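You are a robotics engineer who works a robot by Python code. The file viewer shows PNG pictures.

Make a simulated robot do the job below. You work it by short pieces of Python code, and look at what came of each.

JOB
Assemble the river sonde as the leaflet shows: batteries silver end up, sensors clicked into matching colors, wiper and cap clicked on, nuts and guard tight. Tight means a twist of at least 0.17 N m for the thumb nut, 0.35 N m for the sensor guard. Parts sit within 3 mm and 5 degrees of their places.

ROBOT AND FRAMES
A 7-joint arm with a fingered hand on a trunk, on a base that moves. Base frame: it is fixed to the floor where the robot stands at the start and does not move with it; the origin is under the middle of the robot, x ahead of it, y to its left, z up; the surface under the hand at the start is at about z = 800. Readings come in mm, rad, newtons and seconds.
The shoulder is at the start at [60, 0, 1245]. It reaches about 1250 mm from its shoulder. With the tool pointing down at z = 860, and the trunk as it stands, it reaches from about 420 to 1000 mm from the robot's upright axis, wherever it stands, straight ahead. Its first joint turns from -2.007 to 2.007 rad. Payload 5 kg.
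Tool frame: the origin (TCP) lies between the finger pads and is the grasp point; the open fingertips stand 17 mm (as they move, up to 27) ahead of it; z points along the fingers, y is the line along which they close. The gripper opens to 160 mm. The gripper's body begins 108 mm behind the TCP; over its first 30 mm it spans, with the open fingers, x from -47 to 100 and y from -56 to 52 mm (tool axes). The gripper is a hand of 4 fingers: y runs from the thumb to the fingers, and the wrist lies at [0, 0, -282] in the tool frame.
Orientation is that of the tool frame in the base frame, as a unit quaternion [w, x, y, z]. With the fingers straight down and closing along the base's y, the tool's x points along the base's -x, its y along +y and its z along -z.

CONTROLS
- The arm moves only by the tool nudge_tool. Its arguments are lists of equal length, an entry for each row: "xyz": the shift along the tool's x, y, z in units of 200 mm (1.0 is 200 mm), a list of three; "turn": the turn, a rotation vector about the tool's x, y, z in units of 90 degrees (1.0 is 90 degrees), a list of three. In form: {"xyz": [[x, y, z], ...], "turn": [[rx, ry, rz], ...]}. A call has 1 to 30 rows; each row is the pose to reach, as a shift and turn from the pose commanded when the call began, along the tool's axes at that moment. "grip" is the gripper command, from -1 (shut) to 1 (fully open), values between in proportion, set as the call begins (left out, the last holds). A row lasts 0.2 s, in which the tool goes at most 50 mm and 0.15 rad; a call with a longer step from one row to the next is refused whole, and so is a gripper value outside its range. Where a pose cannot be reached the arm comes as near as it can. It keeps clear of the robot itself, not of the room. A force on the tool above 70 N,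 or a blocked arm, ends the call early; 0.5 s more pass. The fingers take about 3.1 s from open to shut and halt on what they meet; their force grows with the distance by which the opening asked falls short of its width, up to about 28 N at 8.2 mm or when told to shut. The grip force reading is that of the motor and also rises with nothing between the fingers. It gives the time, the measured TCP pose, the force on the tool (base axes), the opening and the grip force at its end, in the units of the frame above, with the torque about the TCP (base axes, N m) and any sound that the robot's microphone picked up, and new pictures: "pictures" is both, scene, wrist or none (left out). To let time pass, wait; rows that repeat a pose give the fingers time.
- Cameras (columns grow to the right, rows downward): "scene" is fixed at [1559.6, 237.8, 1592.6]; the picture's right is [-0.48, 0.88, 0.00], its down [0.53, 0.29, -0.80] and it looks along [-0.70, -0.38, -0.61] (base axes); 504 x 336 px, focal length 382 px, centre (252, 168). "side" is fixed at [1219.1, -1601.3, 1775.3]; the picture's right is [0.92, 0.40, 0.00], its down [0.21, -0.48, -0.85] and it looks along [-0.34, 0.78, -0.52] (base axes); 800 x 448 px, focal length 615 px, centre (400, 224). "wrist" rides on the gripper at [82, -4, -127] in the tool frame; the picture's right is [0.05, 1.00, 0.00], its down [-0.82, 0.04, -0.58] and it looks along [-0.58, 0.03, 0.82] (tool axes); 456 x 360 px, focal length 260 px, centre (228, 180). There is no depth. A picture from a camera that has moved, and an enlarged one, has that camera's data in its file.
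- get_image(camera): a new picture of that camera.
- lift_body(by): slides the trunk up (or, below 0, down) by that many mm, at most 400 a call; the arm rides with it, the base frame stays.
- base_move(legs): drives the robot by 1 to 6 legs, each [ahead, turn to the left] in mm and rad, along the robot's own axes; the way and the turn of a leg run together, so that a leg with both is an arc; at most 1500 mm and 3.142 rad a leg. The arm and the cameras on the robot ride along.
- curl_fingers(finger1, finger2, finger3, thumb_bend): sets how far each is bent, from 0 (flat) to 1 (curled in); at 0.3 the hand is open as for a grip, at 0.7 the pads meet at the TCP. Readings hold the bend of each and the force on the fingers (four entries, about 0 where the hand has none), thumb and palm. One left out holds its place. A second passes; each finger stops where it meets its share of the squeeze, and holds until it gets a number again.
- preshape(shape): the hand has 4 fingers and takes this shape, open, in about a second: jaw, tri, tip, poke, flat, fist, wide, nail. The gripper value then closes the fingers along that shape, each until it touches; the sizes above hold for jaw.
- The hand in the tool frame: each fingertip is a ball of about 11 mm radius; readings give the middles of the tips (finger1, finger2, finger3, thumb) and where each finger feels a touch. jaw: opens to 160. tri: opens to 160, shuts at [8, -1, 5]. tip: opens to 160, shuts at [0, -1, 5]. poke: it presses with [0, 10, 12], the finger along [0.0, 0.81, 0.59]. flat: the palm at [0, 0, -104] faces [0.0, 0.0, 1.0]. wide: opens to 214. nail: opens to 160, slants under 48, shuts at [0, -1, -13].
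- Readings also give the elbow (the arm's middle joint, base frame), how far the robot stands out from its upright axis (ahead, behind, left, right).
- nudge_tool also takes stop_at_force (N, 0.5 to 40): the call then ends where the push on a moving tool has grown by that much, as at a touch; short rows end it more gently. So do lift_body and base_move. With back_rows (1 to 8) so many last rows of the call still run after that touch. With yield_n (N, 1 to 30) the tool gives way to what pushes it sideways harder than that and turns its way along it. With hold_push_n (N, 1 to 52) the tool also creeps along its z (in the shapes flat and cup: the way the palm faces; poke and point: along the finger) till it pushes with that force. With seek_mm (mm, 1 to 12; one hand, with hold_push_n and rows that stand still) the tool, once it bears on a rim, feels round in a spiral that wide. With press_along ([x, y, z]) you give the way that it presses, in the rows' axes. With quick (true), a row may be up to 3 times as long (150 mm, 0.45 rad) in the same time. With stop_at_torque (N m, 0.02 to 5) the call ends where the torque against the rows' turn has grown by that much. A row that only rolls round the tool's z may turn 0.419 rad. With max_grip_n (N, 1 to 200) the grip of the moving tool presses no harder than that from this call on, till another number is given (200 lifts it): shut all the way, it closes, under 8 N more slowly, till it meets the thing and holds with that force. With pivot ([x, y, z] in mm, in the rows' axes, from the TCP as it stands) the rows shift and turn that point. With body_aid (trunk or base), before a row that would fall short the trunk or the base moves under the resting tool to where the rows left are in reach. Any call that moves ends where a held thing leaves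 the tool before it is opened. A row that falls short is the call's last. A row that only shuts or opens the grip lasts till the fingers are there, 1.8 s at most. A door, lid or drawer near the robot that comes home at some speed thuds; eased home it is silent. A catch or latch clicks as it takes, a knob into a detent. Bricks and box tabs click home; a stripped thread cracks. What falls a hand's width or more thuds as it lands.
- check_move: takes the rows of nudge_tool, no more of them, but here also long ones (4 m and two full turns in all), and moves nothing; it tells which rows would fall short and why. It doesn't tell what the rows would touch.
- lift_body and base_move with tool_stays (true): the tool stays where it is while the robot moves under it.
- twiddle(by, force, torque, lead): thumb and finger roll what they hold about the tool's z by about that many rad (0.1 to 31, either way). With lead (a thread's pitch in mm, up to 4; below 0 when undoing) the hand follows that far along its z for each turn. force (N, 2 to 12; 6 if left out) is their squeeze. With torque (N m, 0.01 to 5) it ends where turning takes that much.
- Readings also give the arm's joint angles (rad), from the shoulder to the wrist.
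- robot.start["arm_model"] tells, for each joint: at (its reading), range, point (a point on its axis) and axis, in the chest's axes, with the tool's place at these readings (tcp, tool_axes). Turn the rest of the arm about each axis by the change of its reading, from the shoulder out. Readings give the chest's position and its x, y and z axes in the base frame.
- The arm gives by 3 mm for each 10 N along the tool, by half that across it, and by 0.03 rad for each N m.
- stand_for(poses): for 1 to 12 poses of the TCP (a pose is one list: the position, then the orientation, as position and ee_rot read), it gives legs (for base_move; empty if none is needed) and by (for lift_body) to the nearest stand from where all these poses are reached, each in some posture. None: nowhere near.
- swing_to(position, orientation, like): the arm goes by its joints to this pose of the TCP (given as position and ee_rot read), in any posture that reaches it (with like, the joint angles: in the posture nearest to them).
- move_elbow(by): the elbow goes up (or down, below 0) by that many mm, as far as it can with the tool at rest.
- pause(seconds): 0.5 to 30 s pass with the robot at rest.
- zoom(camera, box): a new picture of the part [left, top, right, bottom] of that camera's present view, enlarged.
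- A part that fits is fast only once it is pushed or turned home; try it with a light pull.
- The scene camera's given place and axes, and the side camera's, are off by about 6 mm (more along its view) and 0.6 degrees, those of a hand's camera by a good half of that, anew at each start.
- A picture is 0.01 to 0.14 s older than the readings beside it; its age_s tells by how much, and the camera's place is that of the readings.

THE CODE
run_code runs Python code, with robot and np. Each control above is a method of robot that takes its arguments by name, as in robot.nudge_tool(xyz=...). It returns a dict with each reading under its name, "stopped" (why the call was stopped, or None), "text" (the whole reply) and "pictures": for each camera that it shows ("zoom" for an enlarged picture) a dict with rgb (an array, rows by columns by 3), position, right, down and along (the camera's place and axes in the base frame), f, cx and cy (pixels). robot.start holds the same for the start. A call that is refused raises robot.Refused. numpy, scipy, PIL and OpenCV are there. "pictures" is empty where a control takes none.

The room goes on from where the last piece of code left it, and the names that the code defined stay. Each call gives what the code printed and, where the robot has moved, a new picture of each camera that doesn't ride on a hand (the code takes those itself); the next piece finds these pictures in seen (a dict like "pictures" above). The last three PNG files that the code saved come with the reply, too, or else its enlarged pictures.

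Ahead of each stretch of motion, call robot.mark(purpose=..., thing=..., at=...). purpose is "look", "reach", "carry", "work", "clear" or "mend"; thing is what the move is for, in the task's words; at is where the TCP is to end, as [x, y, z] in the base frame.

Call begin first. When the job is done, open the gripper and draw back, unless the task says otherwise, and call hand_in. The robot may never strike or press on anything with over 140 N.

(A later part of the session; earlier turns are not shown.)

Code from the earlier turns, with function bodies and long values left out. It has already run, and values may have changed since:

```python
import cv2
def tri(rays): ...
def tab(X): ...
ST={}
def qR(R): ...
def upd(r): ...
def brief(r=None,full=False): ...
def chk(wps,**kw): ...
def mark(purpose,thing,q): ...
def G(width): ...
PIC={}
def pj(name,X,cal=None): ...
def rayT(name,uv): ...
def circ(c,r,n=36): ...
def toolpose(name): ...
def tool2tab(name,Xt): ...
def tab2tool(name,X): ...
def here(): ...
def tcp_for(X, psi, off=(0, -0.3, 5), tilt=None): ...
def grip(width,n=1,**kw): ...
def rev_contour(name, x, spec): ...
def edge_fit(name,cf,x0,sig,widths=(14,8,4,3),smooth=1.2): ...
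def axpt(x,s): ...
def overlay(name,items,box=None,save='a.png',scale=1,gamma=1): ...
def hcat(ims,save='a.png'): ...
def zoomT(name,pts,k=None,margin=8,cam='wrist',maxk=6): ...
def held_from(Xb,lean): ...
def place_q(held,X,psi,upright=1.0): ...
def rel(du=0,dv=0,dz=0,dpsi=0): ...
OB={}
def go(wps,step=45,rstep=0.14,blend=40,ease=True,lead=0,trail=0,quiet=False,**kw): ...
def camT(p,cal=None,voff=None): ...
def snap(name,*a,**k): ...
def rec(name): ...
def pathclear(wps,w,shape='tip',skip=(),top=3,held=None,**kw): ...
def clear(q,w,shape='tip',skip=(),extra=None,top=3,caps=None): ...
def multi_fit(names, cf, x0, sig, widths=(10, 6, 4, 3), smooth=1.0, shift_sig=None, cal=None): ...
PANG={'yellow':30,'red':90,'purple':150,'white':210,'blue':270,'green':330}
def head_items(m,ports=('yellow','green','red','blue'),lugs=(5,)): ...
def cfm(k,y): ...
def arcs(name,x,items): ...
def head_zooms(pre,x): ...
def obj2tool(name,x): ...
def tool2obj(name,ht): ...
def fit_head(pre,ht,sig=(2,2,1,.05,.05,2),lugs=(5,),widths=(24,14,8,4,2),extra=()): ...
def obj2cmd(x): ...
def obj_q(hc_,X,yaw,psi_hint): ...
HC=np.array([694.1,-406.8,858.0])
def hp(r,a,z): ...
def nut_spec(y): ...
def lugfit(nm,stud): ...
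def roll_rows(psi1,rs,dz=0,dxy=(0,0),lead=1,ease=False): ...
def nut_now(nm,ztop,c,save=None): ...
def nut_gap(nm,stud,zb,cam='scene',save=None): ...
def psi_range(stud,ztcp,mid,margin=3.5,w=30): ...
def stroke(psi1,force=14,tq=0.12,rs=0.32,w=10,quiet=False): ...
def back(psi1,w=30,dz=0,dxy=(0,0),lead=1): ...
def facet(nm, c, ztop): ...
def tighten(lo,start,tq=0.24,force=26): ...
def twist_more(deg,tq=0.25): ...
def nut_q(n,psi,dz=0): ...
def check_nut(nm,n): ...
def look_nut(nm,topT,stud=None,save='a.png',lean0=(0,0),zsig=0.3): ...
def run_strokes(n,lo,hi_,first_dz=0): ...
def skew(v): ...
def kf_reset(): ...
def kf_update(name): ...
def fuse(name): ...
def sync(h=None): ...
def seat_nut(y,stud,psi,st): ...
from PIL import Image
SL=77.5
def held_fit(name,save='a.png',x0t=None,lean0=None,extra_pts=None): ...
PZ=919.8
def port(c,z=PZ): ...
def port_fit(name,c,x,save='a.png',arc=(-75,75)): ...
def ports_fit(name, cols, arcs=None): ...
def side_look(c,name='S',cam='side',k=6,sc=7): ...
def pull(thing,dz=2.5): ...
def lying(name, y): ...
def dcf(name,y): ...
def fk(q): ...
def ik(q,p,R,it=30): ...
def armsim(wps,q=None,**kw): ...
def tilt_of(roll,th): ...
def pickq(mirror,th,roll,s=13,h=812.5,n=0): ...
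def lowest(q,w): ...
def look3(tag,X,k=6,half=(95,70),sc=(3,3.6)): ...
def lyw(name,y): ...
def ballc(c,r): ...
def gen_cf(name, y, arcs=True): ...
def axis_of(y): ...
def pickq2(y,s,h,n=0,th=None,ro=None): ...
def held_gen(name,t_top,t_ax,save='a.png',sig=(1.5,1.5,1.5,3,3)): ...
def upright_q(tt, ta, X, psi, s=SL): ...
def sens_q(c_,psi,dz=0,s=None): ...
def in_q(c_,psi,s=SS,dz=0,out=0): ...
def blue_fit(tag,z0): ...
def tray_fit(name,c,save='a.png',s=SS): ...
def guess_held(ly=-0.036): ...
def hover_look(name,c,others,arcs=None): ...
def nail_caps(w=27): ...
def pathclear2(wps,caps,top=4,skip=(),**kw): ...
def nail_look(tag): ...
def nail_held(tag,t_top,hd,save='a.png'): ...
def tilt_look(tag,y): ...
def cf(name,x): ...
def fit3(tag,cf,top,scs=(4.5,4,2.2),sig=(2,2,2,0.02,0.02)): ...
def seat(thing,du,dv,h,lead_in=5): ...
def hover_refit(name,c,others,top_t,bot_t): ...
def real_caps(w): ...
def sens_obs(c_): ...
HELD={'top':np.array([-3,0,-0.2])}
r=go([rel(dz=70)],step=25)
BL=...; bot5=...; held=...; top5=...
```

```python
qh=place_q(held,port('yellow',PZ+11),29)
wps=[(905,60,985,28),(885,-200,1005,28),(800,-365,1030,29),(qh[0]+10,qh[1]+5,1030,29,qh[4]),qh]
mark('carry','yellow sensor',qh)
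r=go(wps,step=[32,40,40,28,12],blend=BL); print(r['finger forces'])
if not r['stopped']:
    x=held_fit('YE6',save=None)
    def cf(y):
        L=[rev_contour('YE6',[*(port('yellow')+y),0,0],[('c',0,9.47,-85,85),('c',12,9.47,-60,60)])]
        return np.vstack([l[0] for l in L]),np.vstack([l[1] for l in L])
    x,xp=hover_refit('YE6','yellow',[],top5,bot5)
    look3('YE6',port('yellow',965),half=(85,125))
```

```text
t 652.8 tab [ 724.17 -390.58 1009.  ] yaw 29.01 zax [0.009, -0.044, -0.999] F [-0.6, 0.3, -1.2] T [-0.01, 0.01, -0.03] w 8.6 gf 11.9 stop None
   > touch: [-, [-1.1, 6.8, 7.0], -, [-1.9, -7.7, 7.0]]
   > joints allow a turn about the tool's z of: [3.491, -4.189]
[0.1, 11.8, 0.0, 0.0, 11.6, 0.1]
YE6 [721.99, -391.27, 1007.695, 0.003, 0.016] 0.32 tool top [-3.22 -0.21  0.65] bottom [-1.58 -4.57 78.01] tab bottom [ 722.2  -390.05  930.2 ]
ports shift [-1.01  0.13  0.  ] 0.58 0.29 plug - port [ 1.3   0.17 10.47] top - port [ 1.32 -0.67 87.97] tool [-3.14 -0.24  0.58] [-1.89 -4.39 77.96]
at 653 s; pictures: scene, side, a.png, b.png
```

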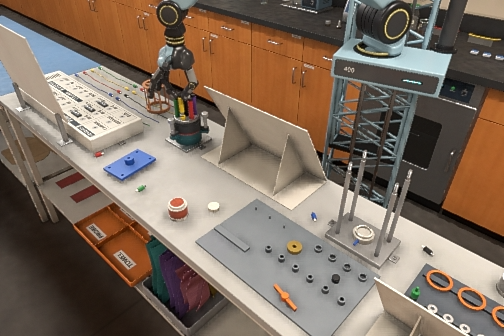

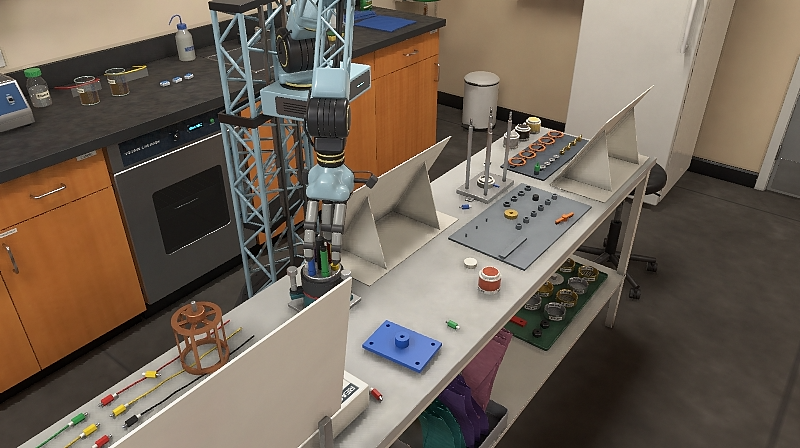

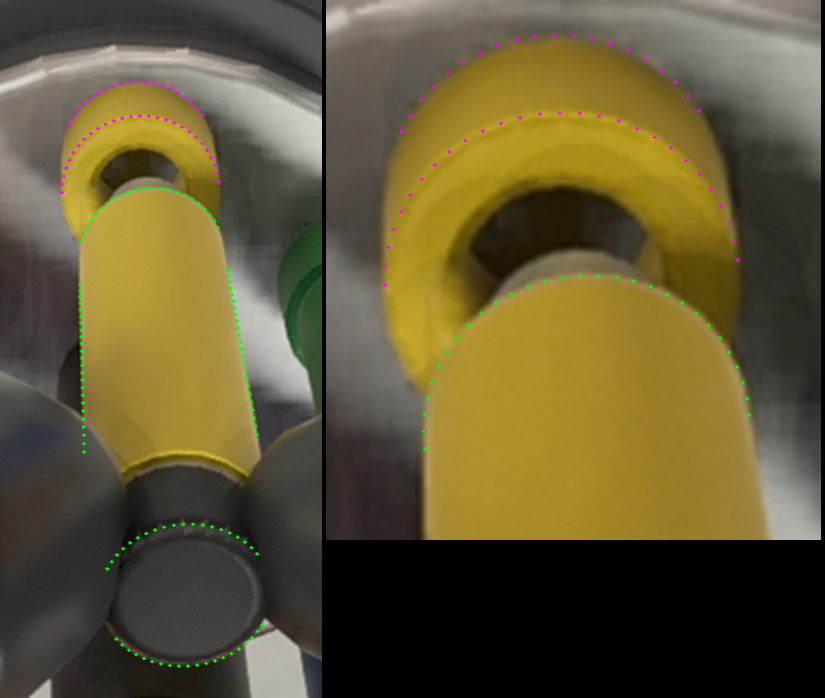

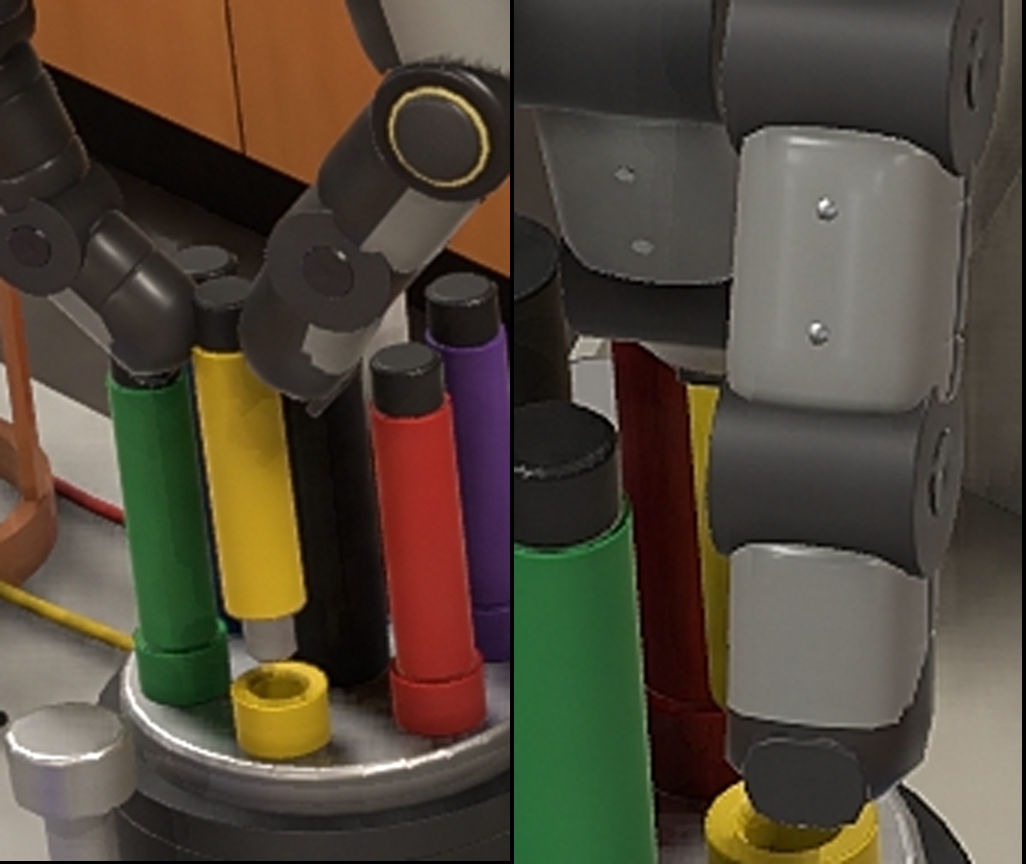

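```python
mark('work','yellow sensor',rel(-1.0,0.1,-21))
r=go([rel(-1.0,0.1,-5),rel(-1.0,0.1,-17)],step=[3,3.5],blend=1,ease=False,stop_at_force=3); print(r['finger forces'],r['fingertips'])
if not r['stopped']:
    r=go([rel(dz=-10)],step=2,ease=False,stop_at_force=11); print(r['finger forces'],here())
    if 'snap' in r['text']:
        r=pull('yellow sensor',float(np.clip((r['ft_force'][2]+3.2)/2.4,1,4))); print(r['finger forces'])
look3('YE7',port('yellow',960),half=(85,125))
```

```text
t 654.4 tab [ 724.31 -390.75  990.7 ] yaw 29.01 zax [0.009, -0.044, -0.999] F [0.5, -0.4, -0.7] T [-0.01, 0.03, 0.01] w 8.6 gf 12.0 stop None
   > touch: [-, [-1.0, 6.3, 7.2], -, [-2.1, -6.9, 5.9]]
   > joints allow a turn about the tool's z of: [3.491, -4.189]
[0.1, 11.5, 0.0, 0.0, 11.5, 0.1] [[29.8, 94.8, 5.6], [-0.2, 14.3, 6.1], [-29.9, 94.7, 4.1], [0.3, -17.0, 3.5]]
t 655.9 tab [ 723.06 -389.53  989.2 ] yaw 28.89 zax [0.009, -0.044, -0.999] F [0.2, 2.5, 0.7] T [0.01, -0.01, -0.01] w 9.1 gf 25.9 stop stopped in row 5: the force on the tool changed by as much as was asked; the commanded pose now lies on the row's line, as far along as the tool got
   > touch: [-, [-1.4, 7.2, 6.3], -, [-1.4, -8.3, 4.8]]
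   > joints allow a turn about the tool's z of: [3.491, -4.189]
   > heard: snap
   > stopped in row 5: the force on the tool changed by as much as was asked; the commanded pose now lies on the row's line, as far along as the tool got
[0.0, 23.3, 0.0, 0.0, 25.1, 0.1] [ 723.95 -389.23  989.2    29.01]
t 656.5 tab [ 723.18 -389.6   989.3 ] yaw 29.01 zax [0.01, -0.041, -0.999] F [-0.6, 3.4, -1.1] T [0.02, -0.02, -0.06] w 9.0 gf 25.4 stop None
   > mean force: [-0.64, 3.04, -1.11]
   > touch: [-, [-1.0, 6.4, 5.8], -, [-1.2, -8.8, 5.2]]
   > joints allow a turn about the tool's z of: [3.491, -4.189]
[0.0, 21.8, 0.0, 0.0, 24.8, 0.0]
at 657 s; pictures: scene, side, b.png
```

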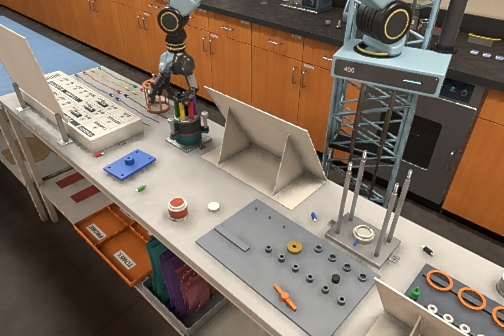

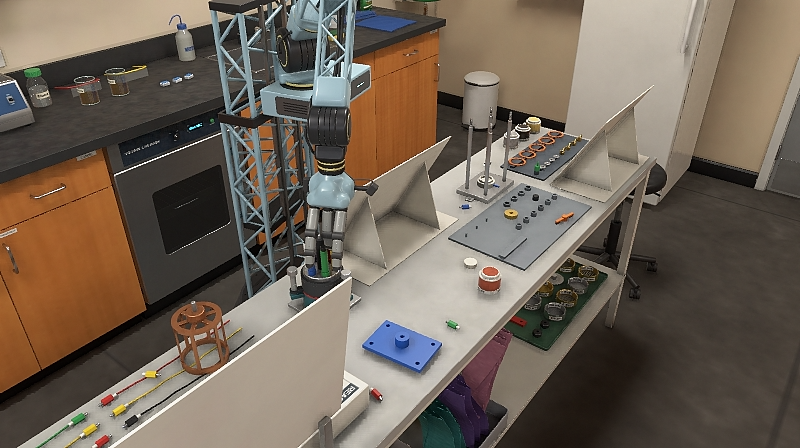

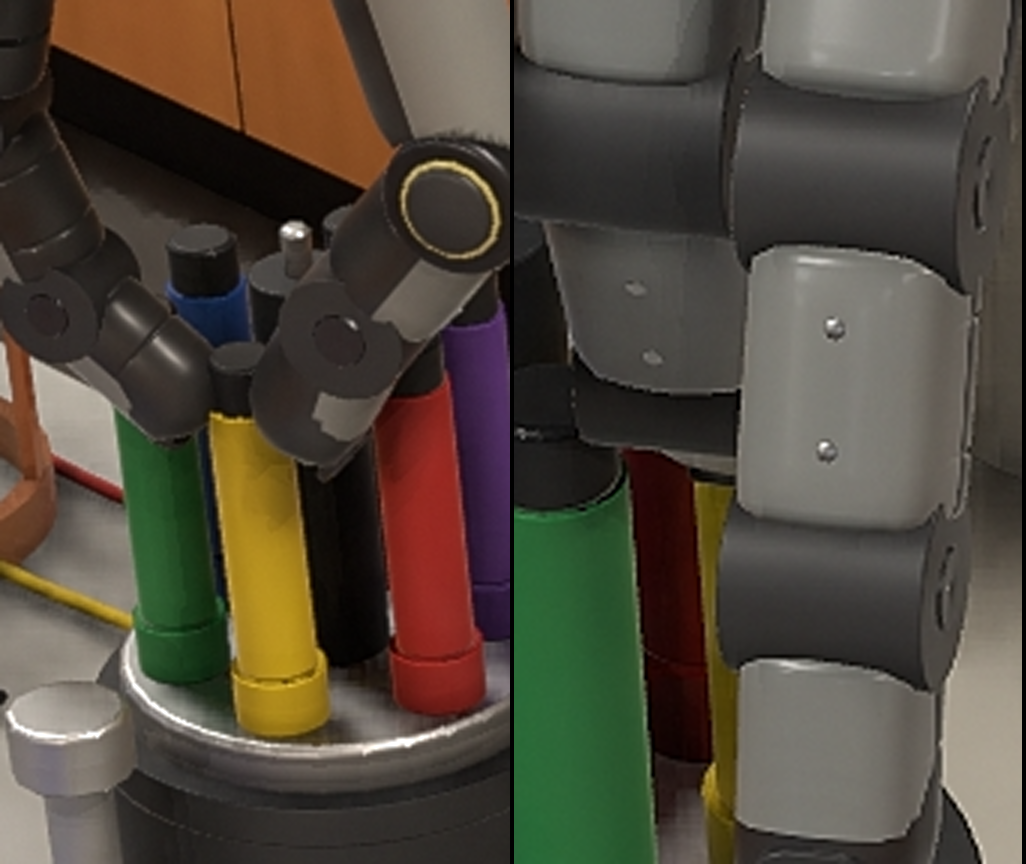

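```python
q=rel(0,0.6,1.0); mark('work','yellow sensor',q)
r=go([q],ease=False,trail=2)
if 'pop' not in r['text'] and r['ft_force'][2]<-1.3:
    OB['in_yellow']=sens_obs('yellow')
    c=here(); e_=np.array([np.cos(np.radians(30)),np.sin(np.radians(30))])
    q1=(c[0]+7*e_[0],c[1]+7*e_[1],c[2]+4,c[3],ST['tilt']); q2=(c[0]+22*e_[0],c[1]+22*e_[1],1022,c[3],np.zeros(3))
    mark('clear','yellow sensor',q2)
    r=go([rel(0,0,-0.9)],ease=False,grip=G(18),trail=2); print(r['finger forces'],r['fingertips'])
    r=go([q1,q2],step=[4,16],blend=4)
    zoomT('YE8',[port(c_,z_) for c_ in PANG for z_ in (915,990)],margin=20)
    overlay('YE8',[np.vstack([circ(port(c_,987),7.3,24) for c_ in PANG])],scale=2)
    look3('YE8',np.array([HC[0],HC[1],955]),half=(85,105))
```

```text
t 657.2 tab [ 723.15 -389.51  989.6 ] yaw 29.01 zax [0.009, -0.044, -0.999] F [-0.6, 1.0, -4.6] T [0.04, -0.03, -0.03] w 8.6 gf 26.1 stop None
   > mean force: [-0.04, 1.48, -4.35]
   > touch: [-, [-0.8, 6.1, 6.1], -, [-1.9, -8.1, 4.9]]
   > joints allow a turn about the tool's z of: [3.491, -4.189]
t 659.9 tab [ 724.35 -390.12  989.5 ] yaw 29.12 zax [0.009, -0.044, -0.999] F [0.5, -0.1, 0.5] T [0.0, -0.02, -0.04] w 17.2 gf 0.0 stop None
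   > mean force: [-0.26, 0.24, -0.11]
   > joints allow a turn about the tool's z of: [3.491, -4.189]
[0.1, 0.1, 0.1, 0.0, 0.1, 0.0] [[29.9, 122.7, -14.1], [-0.2, 18.6, 6.4], [-30.1, 124.1, -14.3], [0.1, -22.4, 4.3]]
t 661.4 tab [ 743.59 -378.85 1021.6 ] yaw 29.01 zax [0.005, 0.004, -1.0] F [0.2, 0.5, 0.0] T [0.02, 0.01, 0.0] w 17.2 gf 0.0 stop None
   > joints allow a turn about the tool's z of: [3.316, -4.189]
at 661 s; pictures: scene, side, a.png, b.png
```

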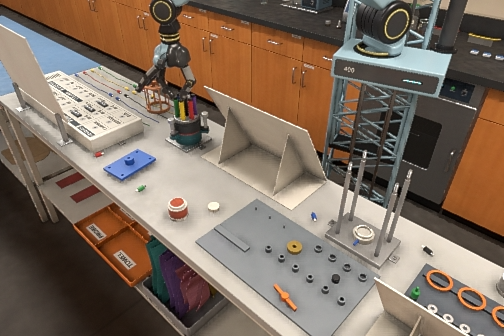

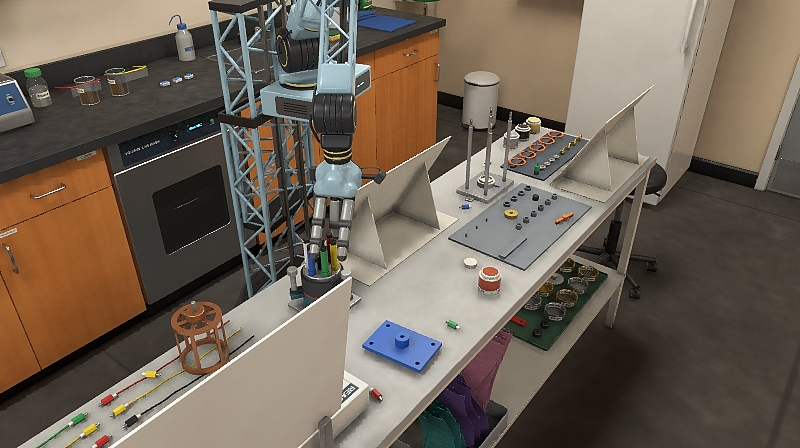

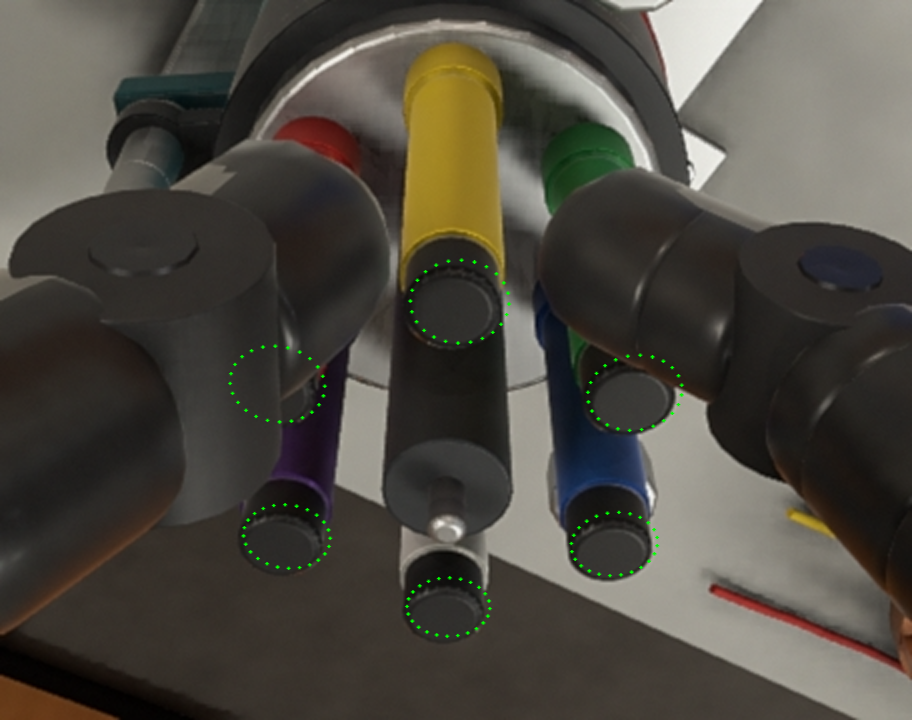

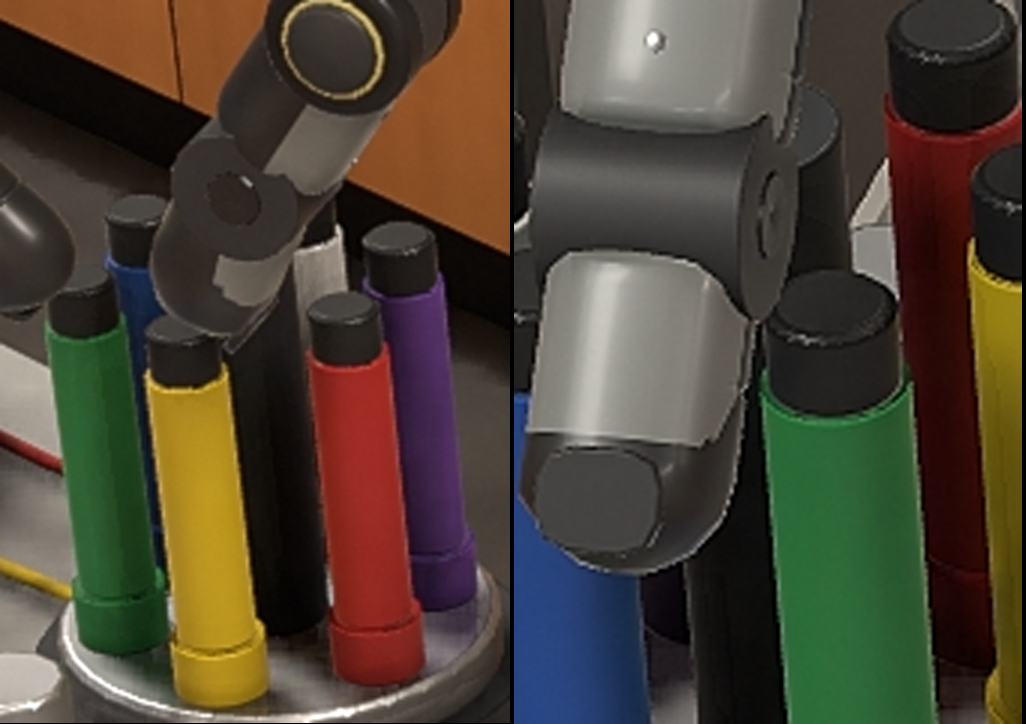

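```python
Xw=np.array([989.6,319,815.])
zoomT('WIs',[Xw],cam='scene',k=6); zoomT('WId',[Xw],cam='side',k=6)
ims=[]
for n_,s_,h_ in (('WIs',3.2,(110,110)),('WId',4.5,(75,55))):
    uv=pj(n_,np.array([Xw]))[0]; ims.append(overlay(n_,[],[uv[0]-h_[0],uv[1]-h_[1],uv[0]+h_[0],uv[1]+h_[1]],save=None,scale=s_))
hcat(ims)
pans=[PIC[k]['rgb'] for k in ('pan13','pan20','pan21','pan22','pan23','pan12')]
print([p.shape for p in pans])
rows=[np.hstack([cv2.resize(p,(456,360)) for p in pans[i:i+3]]) for i in (0,3)]
Image.fromarray(np.vstack(rows)).save('b.png')
```

```text
[(360, 456, 3), (360, 456, 3), (360, 456, 3), (360, 456, 3), (360, 456, 3), (360, 456, 3)]
at 661 s; pictures: a.png, b.png
```

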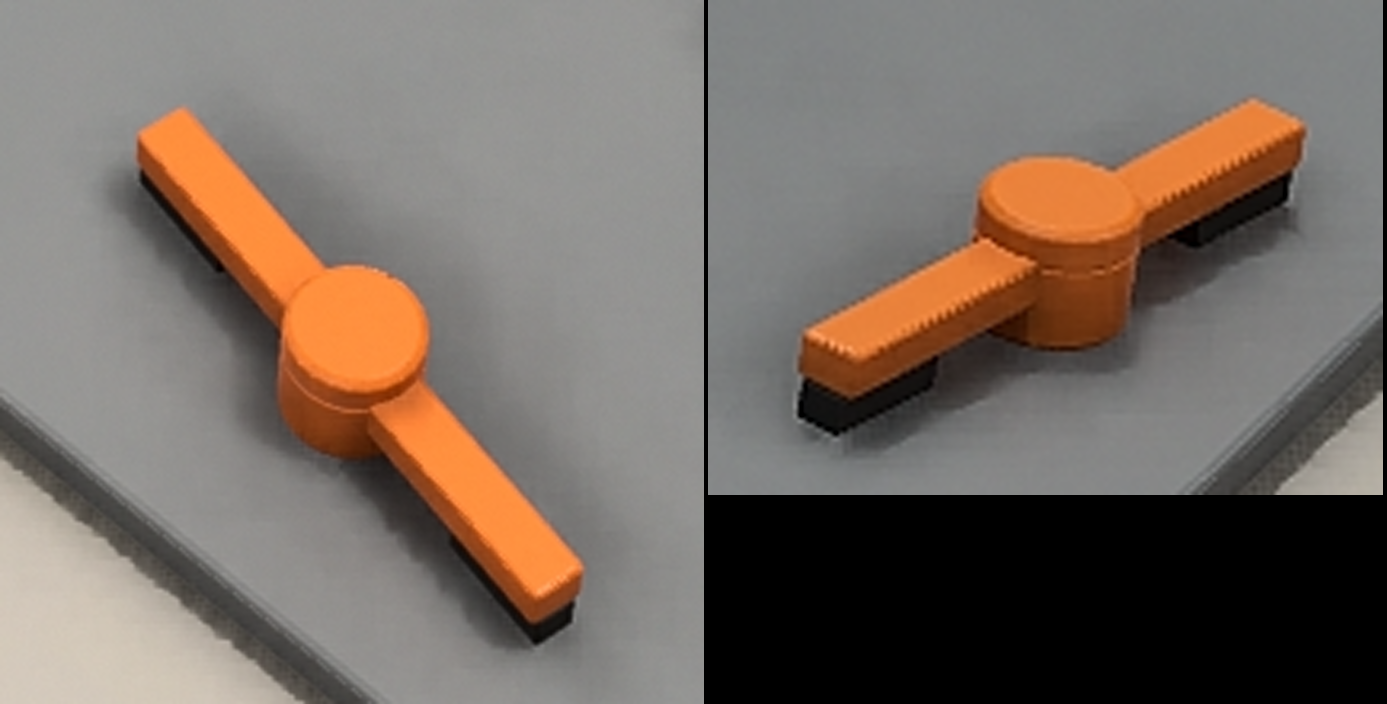

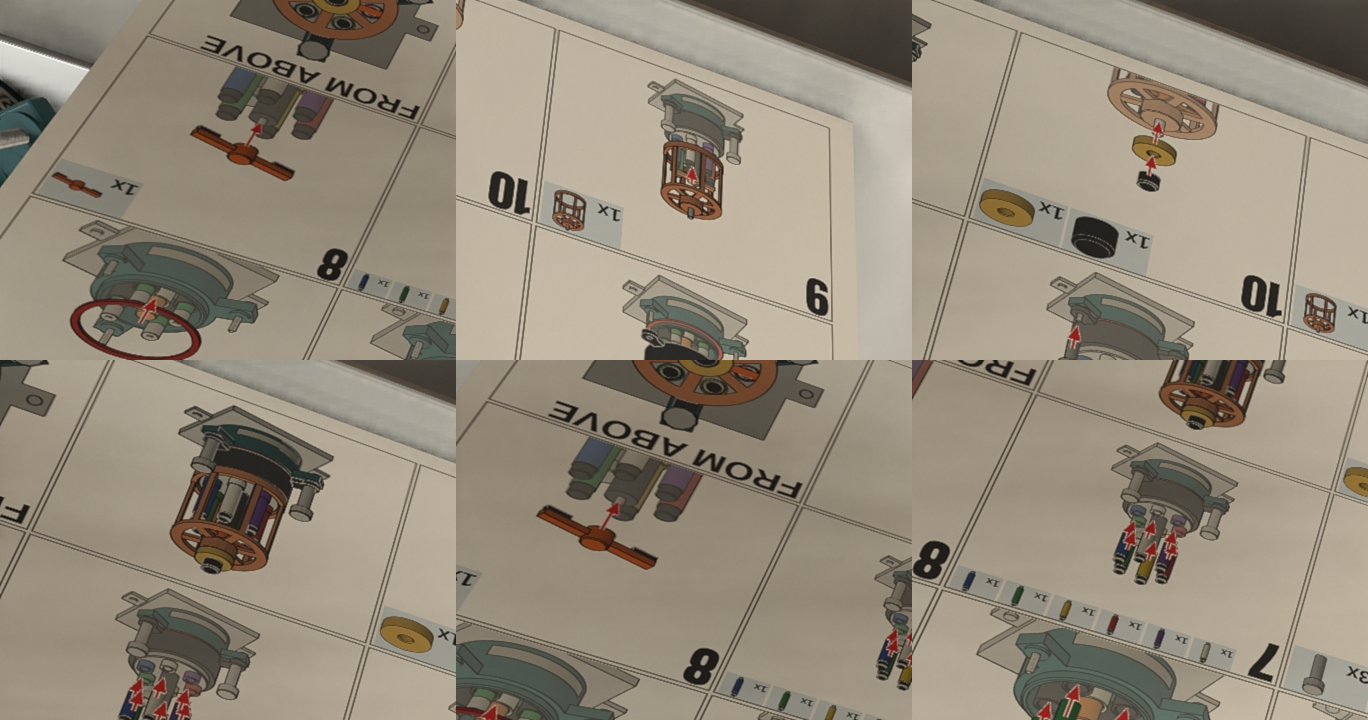

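```python
def px(n_,s_,h_,x_,y_,off=0):
    uv=pj(n_,np.array([Xw]))[0]; return (int(uv[0]-h_[0])+(x_-off)/s_,int(uv[1]-h_[1])+y_/s_)
S_=lambda x_,y_: rayT('WIs',px('WIs',3.2,(110,110),x_,y_)); D_=lambda x_,y_: rayT('WId',px('WId',4.5,(75,55),x_,y_,708))
hub=tri([S_(355,328),D_(1059,194)]); eA=tri([S_(162,121),D_(832,342)]); eB=tri([S_(556,582),D_(1280,112)])
print(hub,eA,eB,sep='\n'); dv=eB[0]-eA[0]; print(np.linalg.norm(dv),np.degrees(np.arctan2(dv[1],dv[0])))
def wip_cf(name,y,parts=('hub','bar')):
    # y: hub top centre, heading, hub radius, hub height, bar drop, half length, half width
    top=np.array(y[:3]); a=np.array([np.cos(np.radians(y[3])),np.sin(np.radians(y[3])),0]); n=np.array([-a[1],a[0],0])
    L=[rev_contour(name,[*top,0,0],[('c',0.7,y[4],110,250),('c',y[5],y[4],-40,40)])]
    o,_=camT(PIC[name]); far=-np.sign((o-top)@n)
    for sg in (1,-1):
        ss=np.arange(14,y[7]-2,1.5)[:16]*sg if False else np.linspace(14,37,16)*sg
        L.append((top+np.outer(ss,a)+far*y[8]*n-[0,0,y[6]],np.tile(a,(16,1))))
        L.append((top+np.outer(ss,a)-far*y[8]*n-[0,0,y[6]+y[9]],np.tile(a,(16,1))))
    sg=-np.sign((o-top)@a); ww=np.linspace(-2.5,2.5,6); L.append((top+sg*y[7]*a+np.outer(ww,n)-[0,0,y[6]],np.tile(n,(6,1))))
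    return np.vstack([l[0] for l in L]),np.vstack([l[1] for l in L])
y0=[*hub[0],np.degrees(np.arctan2(dv[1],dv[0])),9,14,hub[0][2]-eA[0][2],40,4,5]
yW,sh,err=multi_fit(['WIs','WId'],wip_cf,y0,(1,1,1,2,1,2,1,1,0.7,1),widths=(4,3,2,1.5),smooth=0.7,shift_sig={'WIs':0.5,'WId':0.5}); print(yW,sh.tolist(),err)
ims=[]
for n_,s_,h_ in (('WIs',3.2,(110,110)),('WId',4.5,(75,55))):
    uv=pj(n_,np.array([Xw]))[0]; ims.append(overlay(n_,[wip_cf(n_,yW)[0]],[uv[0]-h_[0],uv[1]-h_[1],uv[0]+h_[0],uv[1]+h_[1]],save=None,scale=s_))
hcat(ims)
```

```text
(array([990.12, 319.59, 822.1 ]), [np.float64(0.32928797653895475), np.float64(0.32928797653897823)])
(array([981.75, 281.06, 818.36]), [np.float64(0.03176752935705655), np.float64(0.031767529357042745)])
(array([998.96, 358.04, 818.4 ]), [np.float64(0.016638479187189758), np.float64(0.01663847918709221)])
78.87115166628828 77.3953948565772
[990.2  319.58 822.43  77.71   8.89  14.95   4.45  39.92   3.92   5.03] [[0.08442017829207268, -0.14224627264085093], [0.1687164287330734, 0.11021353243435784]] {'WIs': 0.05, 'WId': 0.19}
at 661 s; pictures: a.png
```

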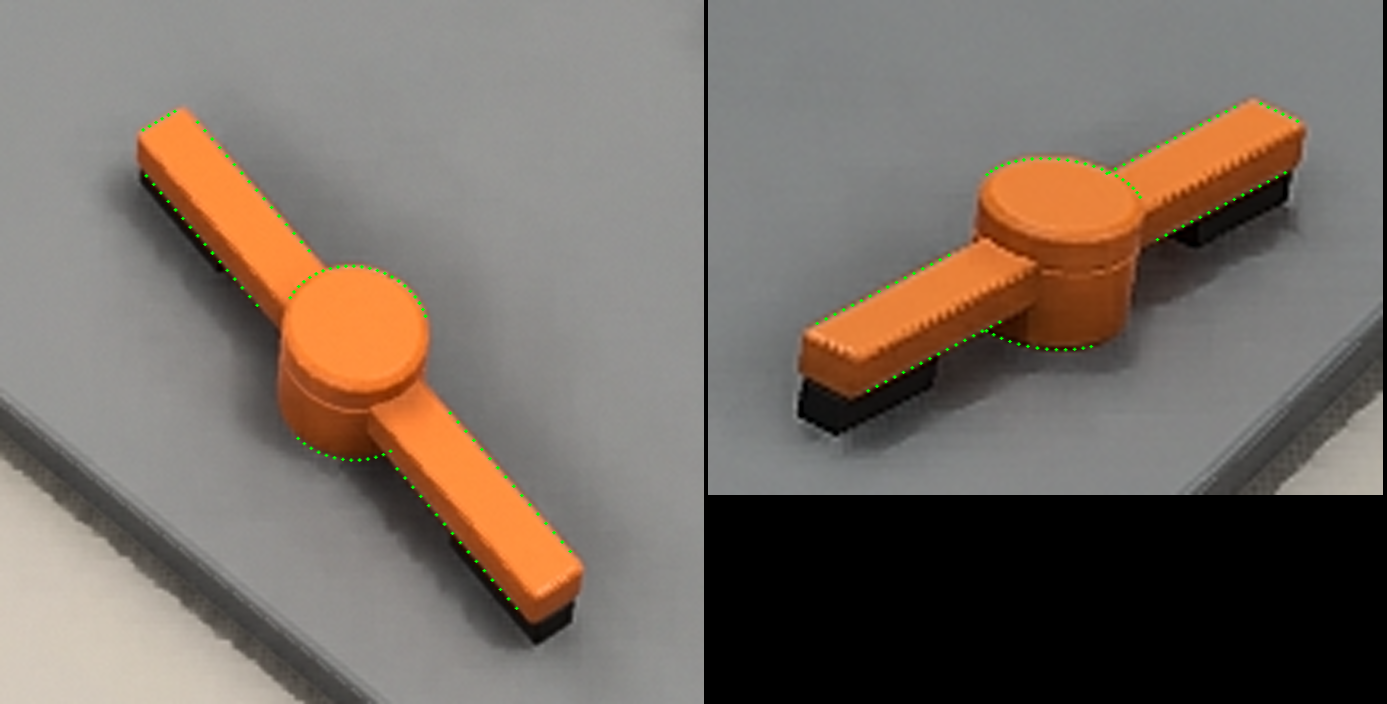

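```python
print(clear((*here(),np.zeros(3)),160,top=3))
WH=np.array(yW[:3]); psiW=yW[3]
qv=(*tcp_for([WH[0],WH[1],832],psiW,(0,-2.0,0)),psiW)
wps=[(830,-340,1025,36),(910,-150,1000,50),(975,230,915,74),(qv[0],qv[1]-3,860,psiW),qv]; BL=[50,80,70,15]
pc=pathclear(wps,160,top=4,blend=BL); print(pc); armsim(wps,blend=BL); chk(wps)
print(clear((qv[0],qv[1],806,psiW),28,caps=nail_caps(28),top=3))
if clear((*here(),np.zeros(3)),160,top=1)[0][0]>8 and pc[0][0]>5:
    mark('reach','wiper',(qv[0],qv[1],805.5))
    r=upd(robot.preshape(shape='nail'))
    r=go(wps,step=[40,45,45,30,13],blend=BL,grip=G(29)); print(r['fingertips'])
    def wip_look(tag,y,sig=(2,2,0.2,2),save='a.png'):
        a=axis_of([0,0,0,y[3],0]); n=np.array([-a[1],a[0],0]); X=np.array(y[:3])
        zoomT(tag,[X+46*a,X-46*a,X+25*n+[0,0,20],X-25*n+[0,0,20],X+46*a-[0,0,16]],margin=12)
        def cf(p):
            top=np.array(p[:3]); a=axis_of([0,0,0,p[3],0]); n=np.array([-a[1],a[0],0])
            L=[rev_contour(tag,[*top,0,0],[('c',0.7,8.9,130,230),('c',0.7,8.9,-50,50)])]
            for sg in (1,-1):
                for s2 in (1,-1): L.append((top+np.outer(np.linspace(16,37,14)*sg,a)+s2*3.95*n-[0,0,5.2],np.tile(a,(14,1))))
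            return np.vstack([l[0] for l in L]),np.vstack([l[1] for l in L])
        p,e=edge_fit(tag,cf,y[:4],sig,widths=(10,6,4,3)); overlay(tag,[cf(p)[0]],scale=2,save=save)
        print(p,round(e,2),'hub top in tool',tab2tool(tag,p[:3]),'yaw rel',p[3]-np.degrees(np.arctan2(toolpose(tag)[1][1,0],toolpose(tag)[1][0,0]))); return p
    p=wip_look('WI1',yW); rec('WI1')
```

```text
[(9.4, 'leaf', 't1'), (49.3, 'in_green', 'o'), (59.9, 'in_blue', 'o')]
[(9.3, 'tray', 't0', [992.0, 319.0, 832.0, 78.0]), (11.6, 'leaf', 't1', [749.0, -375.0, 1022.0, 29.0]), (32.2, 'cap', 't0', [992.0, 319.0, 832.0, 78.0]), (51.6, 'in_green', 'o', [749.0, -375.0, 1022.0, 29.0])]
 end q [-0.14  1.18 -0.15  1.15  0.19  0.82  0.43] max err 0.0 min margin 0.89 forearm axis to leaf2 193 elbow [ 636.  234. 1396.] j6 [ 992.  319. 1114.]
every row is in reach
fingertips at the last pose, as now bent (base frame): [[1166.0, 20.0, 847.0], [1058.0, 42.0, 826.0], [1137.0, -32.0, 846.0], [1022.0, 61.0, 828.0]]
[(1.0, 'tray', 'f0'), (56.9, 'cap', 't2'), (90.3, 'weight', 't2')]
t 667.1 tab [993.6 318.2 831.5] yaw 77.67 zax [-0.0, 0.003, -1.0] F [-0.2, 0.2, -1.2] T [-0.02, 0.02, 0.0] w 29.4 gf 0.0 stop None
   > joints allow a turn about the tool's z of: [2.967, -4.014]
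[[29.9, 124.8, -15.3], [-0.5, 24.4, -11.6], [-30.1, 124.1, -14.3], [0.2, -26.9, -13.8]]
[990.61 319.28 822.43  77.59] 0.23 hub top in tool [-0.24 -2.22  9.57] yaw rel -0.1823213249801796
WI1 cmd [992.41 319.1  832.02] read-cmd [ 1.19 -0.9  -0.52] cam-cmd [0.55 0.51 0.44] yaw err 0.07 zax [-0.0016, 0.0044, -1.0]
at 667 s; pictures: scene, side, a.png
```

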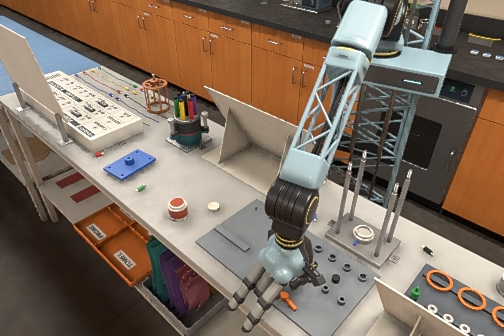

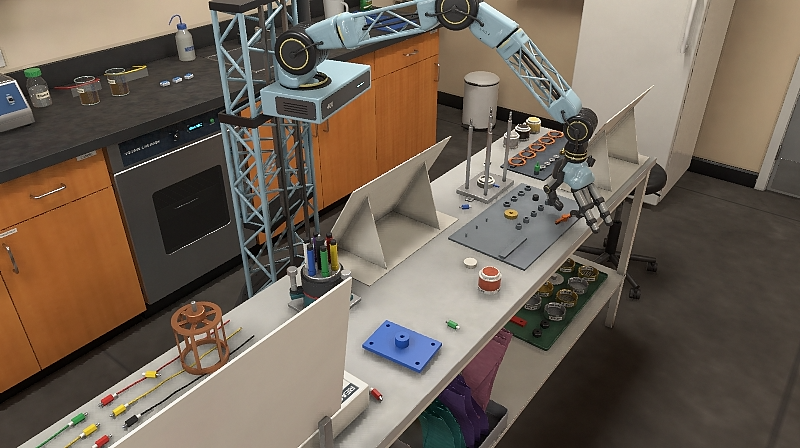

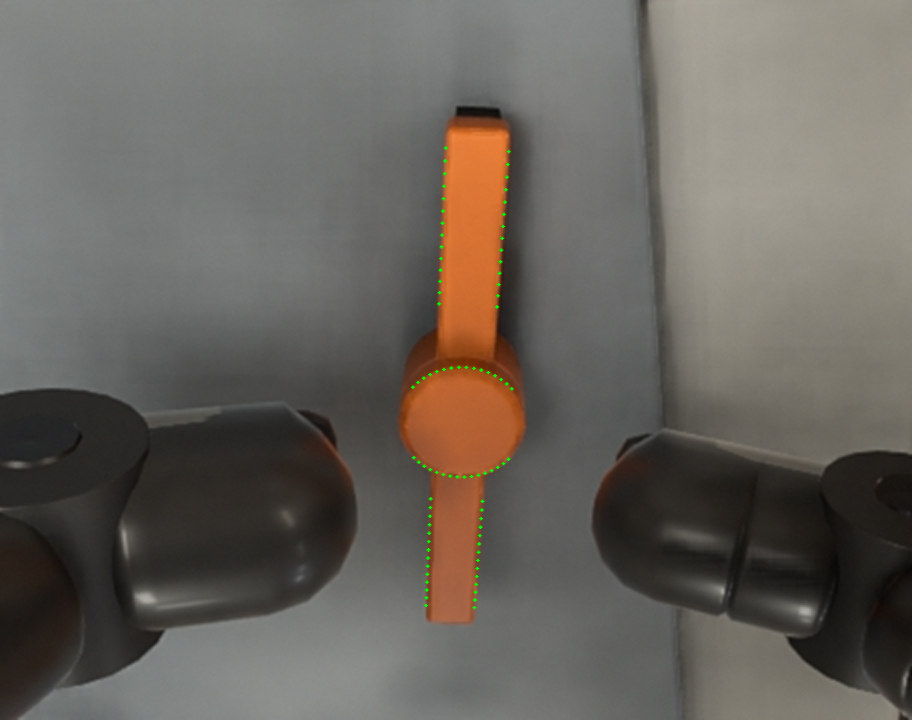

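```python
d=-0.25*axis_of([0,0,0,psiW,0])
r=go([rel(d[0],d[1],-20),rel(d[0],d[1],-30)],step=[5,2.5],blend=2,ease=False,stop_at_force=2.5)
if r['stopped'] and tab(ST['p'])[2]<809:
    r=upd(robot.nudge_tool(xyz=[[0,0,0]]*5,turn=[[0,0,0]]*5,grip=-1,max_grip_n=12,hold_push_n=2)); sync(ST['psi']); brief(r)
    print(r['finger forces'],r['fingertips'])
    p=wip_look('WI2',p,save=None); wt=tab2tool('WI2',p[:3])
    if r['gripper_width']>8:
        mark('carry','wiper',(HC[0],HC[1],991))
        r=go([rel(dz=12)],step=4,trail=4); print(r['finger forces'],r['fingertips'])
        snap('_t'); p=wip_look('WI3',[*tool2tab('_t',wt),p[3]])
        look3('WI3',np.array(p[:3]),half=(105,85))
```

```text
t 669.2 tab [992.38 318.5  806.1 ] yaw 77.67 zax [-0.0, 0.003, -1.0] F [-0.6, 0.3, 0.2] T [0.0, 0.01, -0.02] w 30.0 gf 0.1 stop stopped in row 8: the force on the tool changed by as much as was asked; the commanded pose now lies on the row's line, as far along as the tool got
   > touch: [-, [-4.2, 18.4, -2.2], -, -]
   > joints allow a turn about the tool's z of: [2.967, -4.014]
   > stopped in row 8: the force on the tool changed by as much as was asked; the commanded pose now lies on the row's line, as far along as the tool got
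t 671.3 tab [992.09 318.42 806.  ] yaw 77.67 zax [-0.0, 0.003, -1.0] F [-0.9, -0.8, 2.5] T [-0.01, 0.0, 0.02] w 13.8 gf 11.7 stop None
   > mean force: [-0.23, 0.05, 1.6]
   > touch: [-, [0.2, 9.1, -11.5], -, [-0.4, -10.8, -14.0]]
   > joints allow a turn about the tool's z of: [2.967, -4.014]
[0.0, 10.9, 0.0, 0.0, 10.5, 0.0] [[29.9, 101.7, 1.7], [0.5, 16.0, -13.2], [-29.0, 99.1, 3.4], [-0.2, -19.7, -15.2]]
[990.7  318.32 822.47  77.23] 0.27 hub top in tool [ -0.41  -1.44 -16.37] yaw rel -0.42157731829462364
t 673.1 tab [991.05 318.45 817.2 ] yaw 77.67 zax [-0.0, 0.003, -1.0] F [0.1, -0.7, -0.8] T [0.0, -0.01, 0.0] w 13.7 gf 12.0 stop None
   > mean force: [0.03, -0.11, -0.05]
   > touch: [-, [-0.1, 8.3, -13.3], -, [-0.4, -10.8, -15.4]]
   > joints allow a turn about the tool's z of: [2.967, -4.014]
[0.0, 9.3, 0.0, 0.0, 9.4, 0.0] [[30.4, 97.0, 4.3], [0.5, 16.0, -13.2], [-29.8, 95.7, 4.2], [-0.2, -19.7, -15.2]]
[990.43 318.35 833.08  77.39] 0.25 hub top in tool [ -0.33  -1.4  -16.41] yaw rel -0.3571829675425562
at 673 s; pictures: scene, side, a.png, b.png
```

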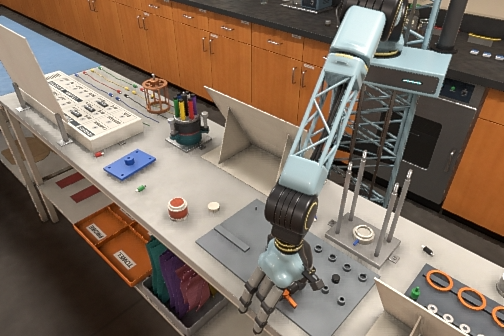

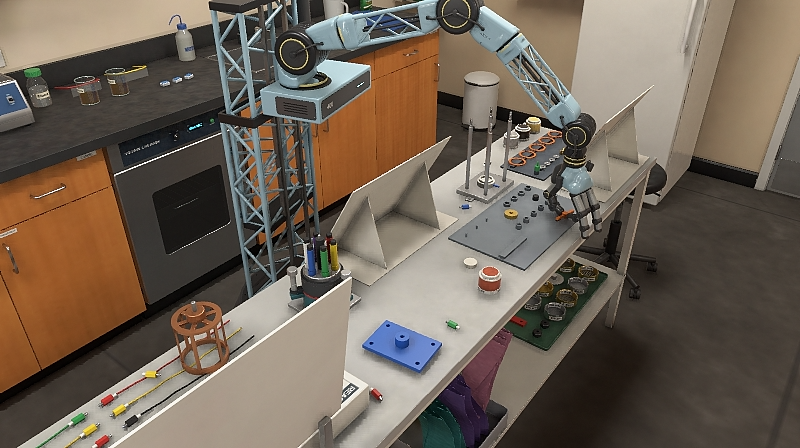

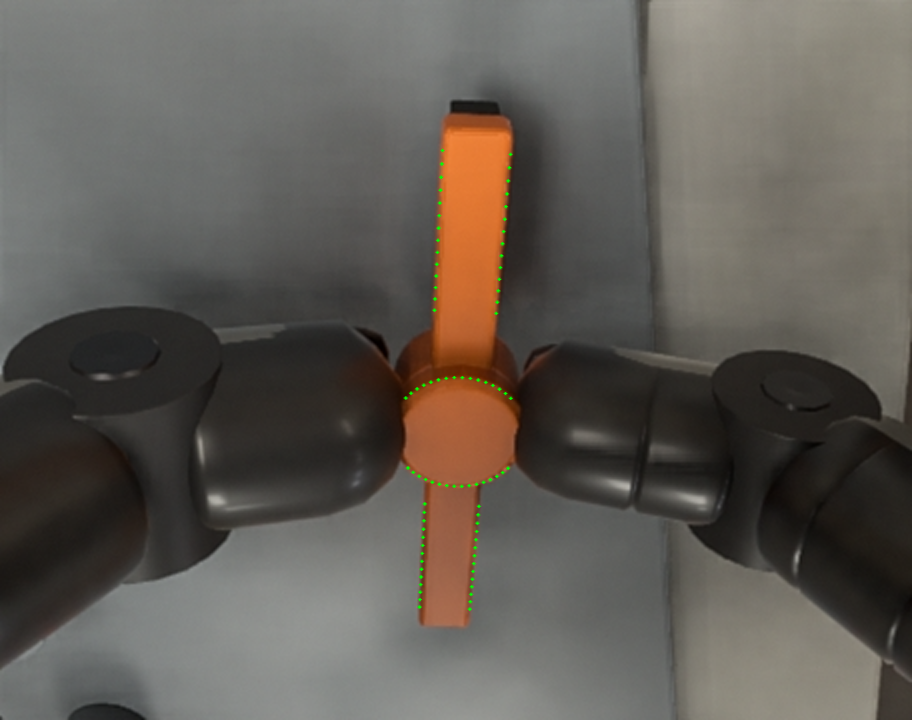

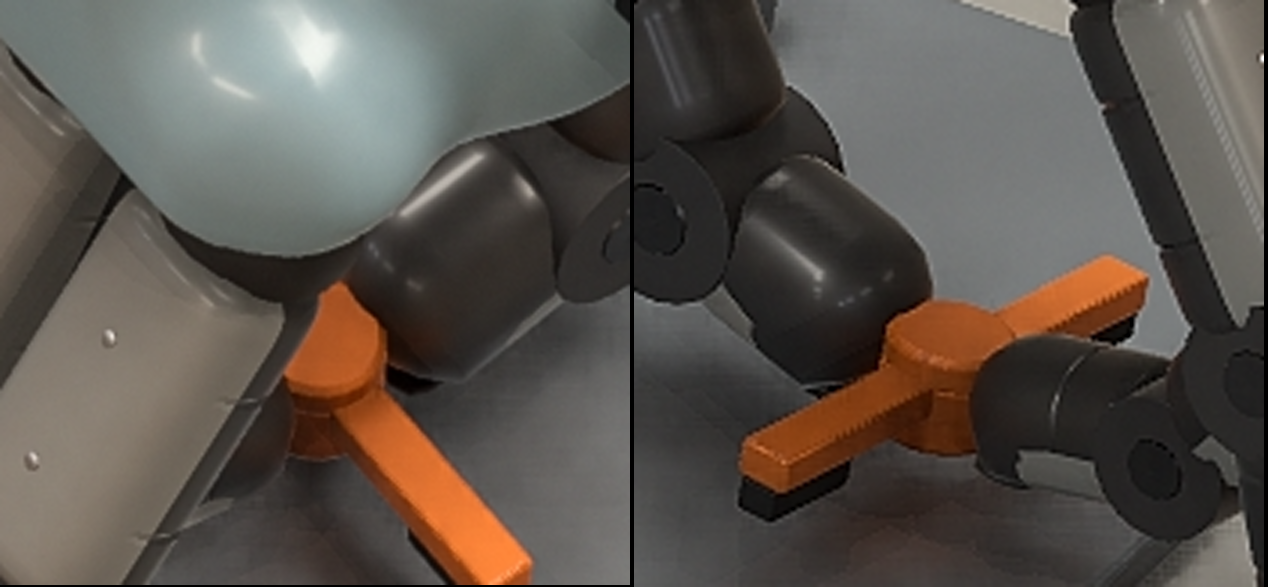

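```python
q=rel(dz=-13); mark('mend','wiper',q)
r=go([rel(dz=-11)],step=4,ease=False,max_grip_n=2.5)
r=upd(robot.nudge_tool(xyz=[[0,0,0]]*5,turn=[[0,0,0]]*5,hold_push_n=7)); sync(ST['psi']); brief(r); print(r['finger forces'],r['fingertips'])
r=grip(0,max_grip_n=12)
mark('carry','wiper',(HC[0],HC[1],991))
r=go([rel(dz=14)],step=4,trail=3); print(r['finger forces'],r['fingertips'])
snap('_t'); p=wip_look('WI4',[*tool2tab('_t',wt+[0,0,-1.5]),p[3]],sig=(0.5,2,2,2))
look3('WI4',np.array(p[:3]),half=(105,85))
```

```text
t 674.2 tab [992.21 318.76 806.5 ] yaw 77.67 zax [-0.0, 0.003, -1.0] F [0.4, 0.3, 1.8] T [0.0, 0.01, -0.02] w 14.1 gf 2.7 stop None
   > touch: [-, [0.4, 9.6, -10.2], -, [-0.1, -12.6, -11.1]]
   > joints allow a turn about the tool's z of: [2.967, -4.014]
t 675.3 tab [992.3  318.79 806.1 ] yaw 77.67 zax [-0.0, 0.006, -1.0] F [-0.5, -0.1, 6.9] T [0.03, 0.03, 0.03] w 15.2 gf 2.1 stop None
   > mean force: [-0.58, -0.14, 5.86]
   > touch: [-, [-0.4, 11.3, -8.3], -, [0.0, -16.7, -6.7]]
   > joints allow a turn about the tool's z of: [2.967, -4.014]
[0.0, 4.4, 0.0, 0.0, 7.8, 0.1] [[29.5, 112.7, -5.0], [-0.6, 17.3, -11.5], [-30.6, 112.5, -5.2], [-0.1, -21.0, -14.5]]
t 676.0 tab [991.43 318.56 805.1 ] yaw 77.67 zax [-0.0, 0.006, -1.0] F [-0.1, 0.2, 5.0] T [0.02, 0.05, 0.03] w 14.3 gf 12.4 stop None
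   > mean force: [-1.0, 0.03, 6.02]
   > touch: [-, [0.6, 9.2, -10.6], -, [-0.3, -11.9, -11.5]]
   > joints allow a turn about the tool's z of: [2.967, -4.014]
   tips [-0.4, 16.5, -12.5] [-0.3, -19.7, -14.7] [0.1, 11.7, 0.1, 0.1, 12.3, 0.0]
t 677.7 tab [992.58 318.14 817.  ] yaw 77.67 zax [-0.0, 0.003, -1.0] F [0.7, 0.2, 0.2] T [0.02, 0.0, 0.0] w 13.4 gf 11.4 stop None
   > mean force: [0.14, -0.18, -0.08]
   > touch: [-, [0.0, 8.6, -13.3], -, [0.6, -10.5, -14.5]]
   > joints allow a turn about the tool's z of: [2.967, -4.014]
[0.0, 9.4, 0.0, 0.1, 9.4, 0.0] [[30.5, 95.3, 4.0], [-0.4, 16.5, -12.5], [-30.5, 94.8, 3.9], [-0.3, -19.7, -14.7]]
[991.74 318.92 834.98  77.13] 0.25 hub top in tool [  0.53  -1.17 -17.48] yaw rel -0.5726442538686598
at 678 s; pictures: scene, side, a.png, b.png
```

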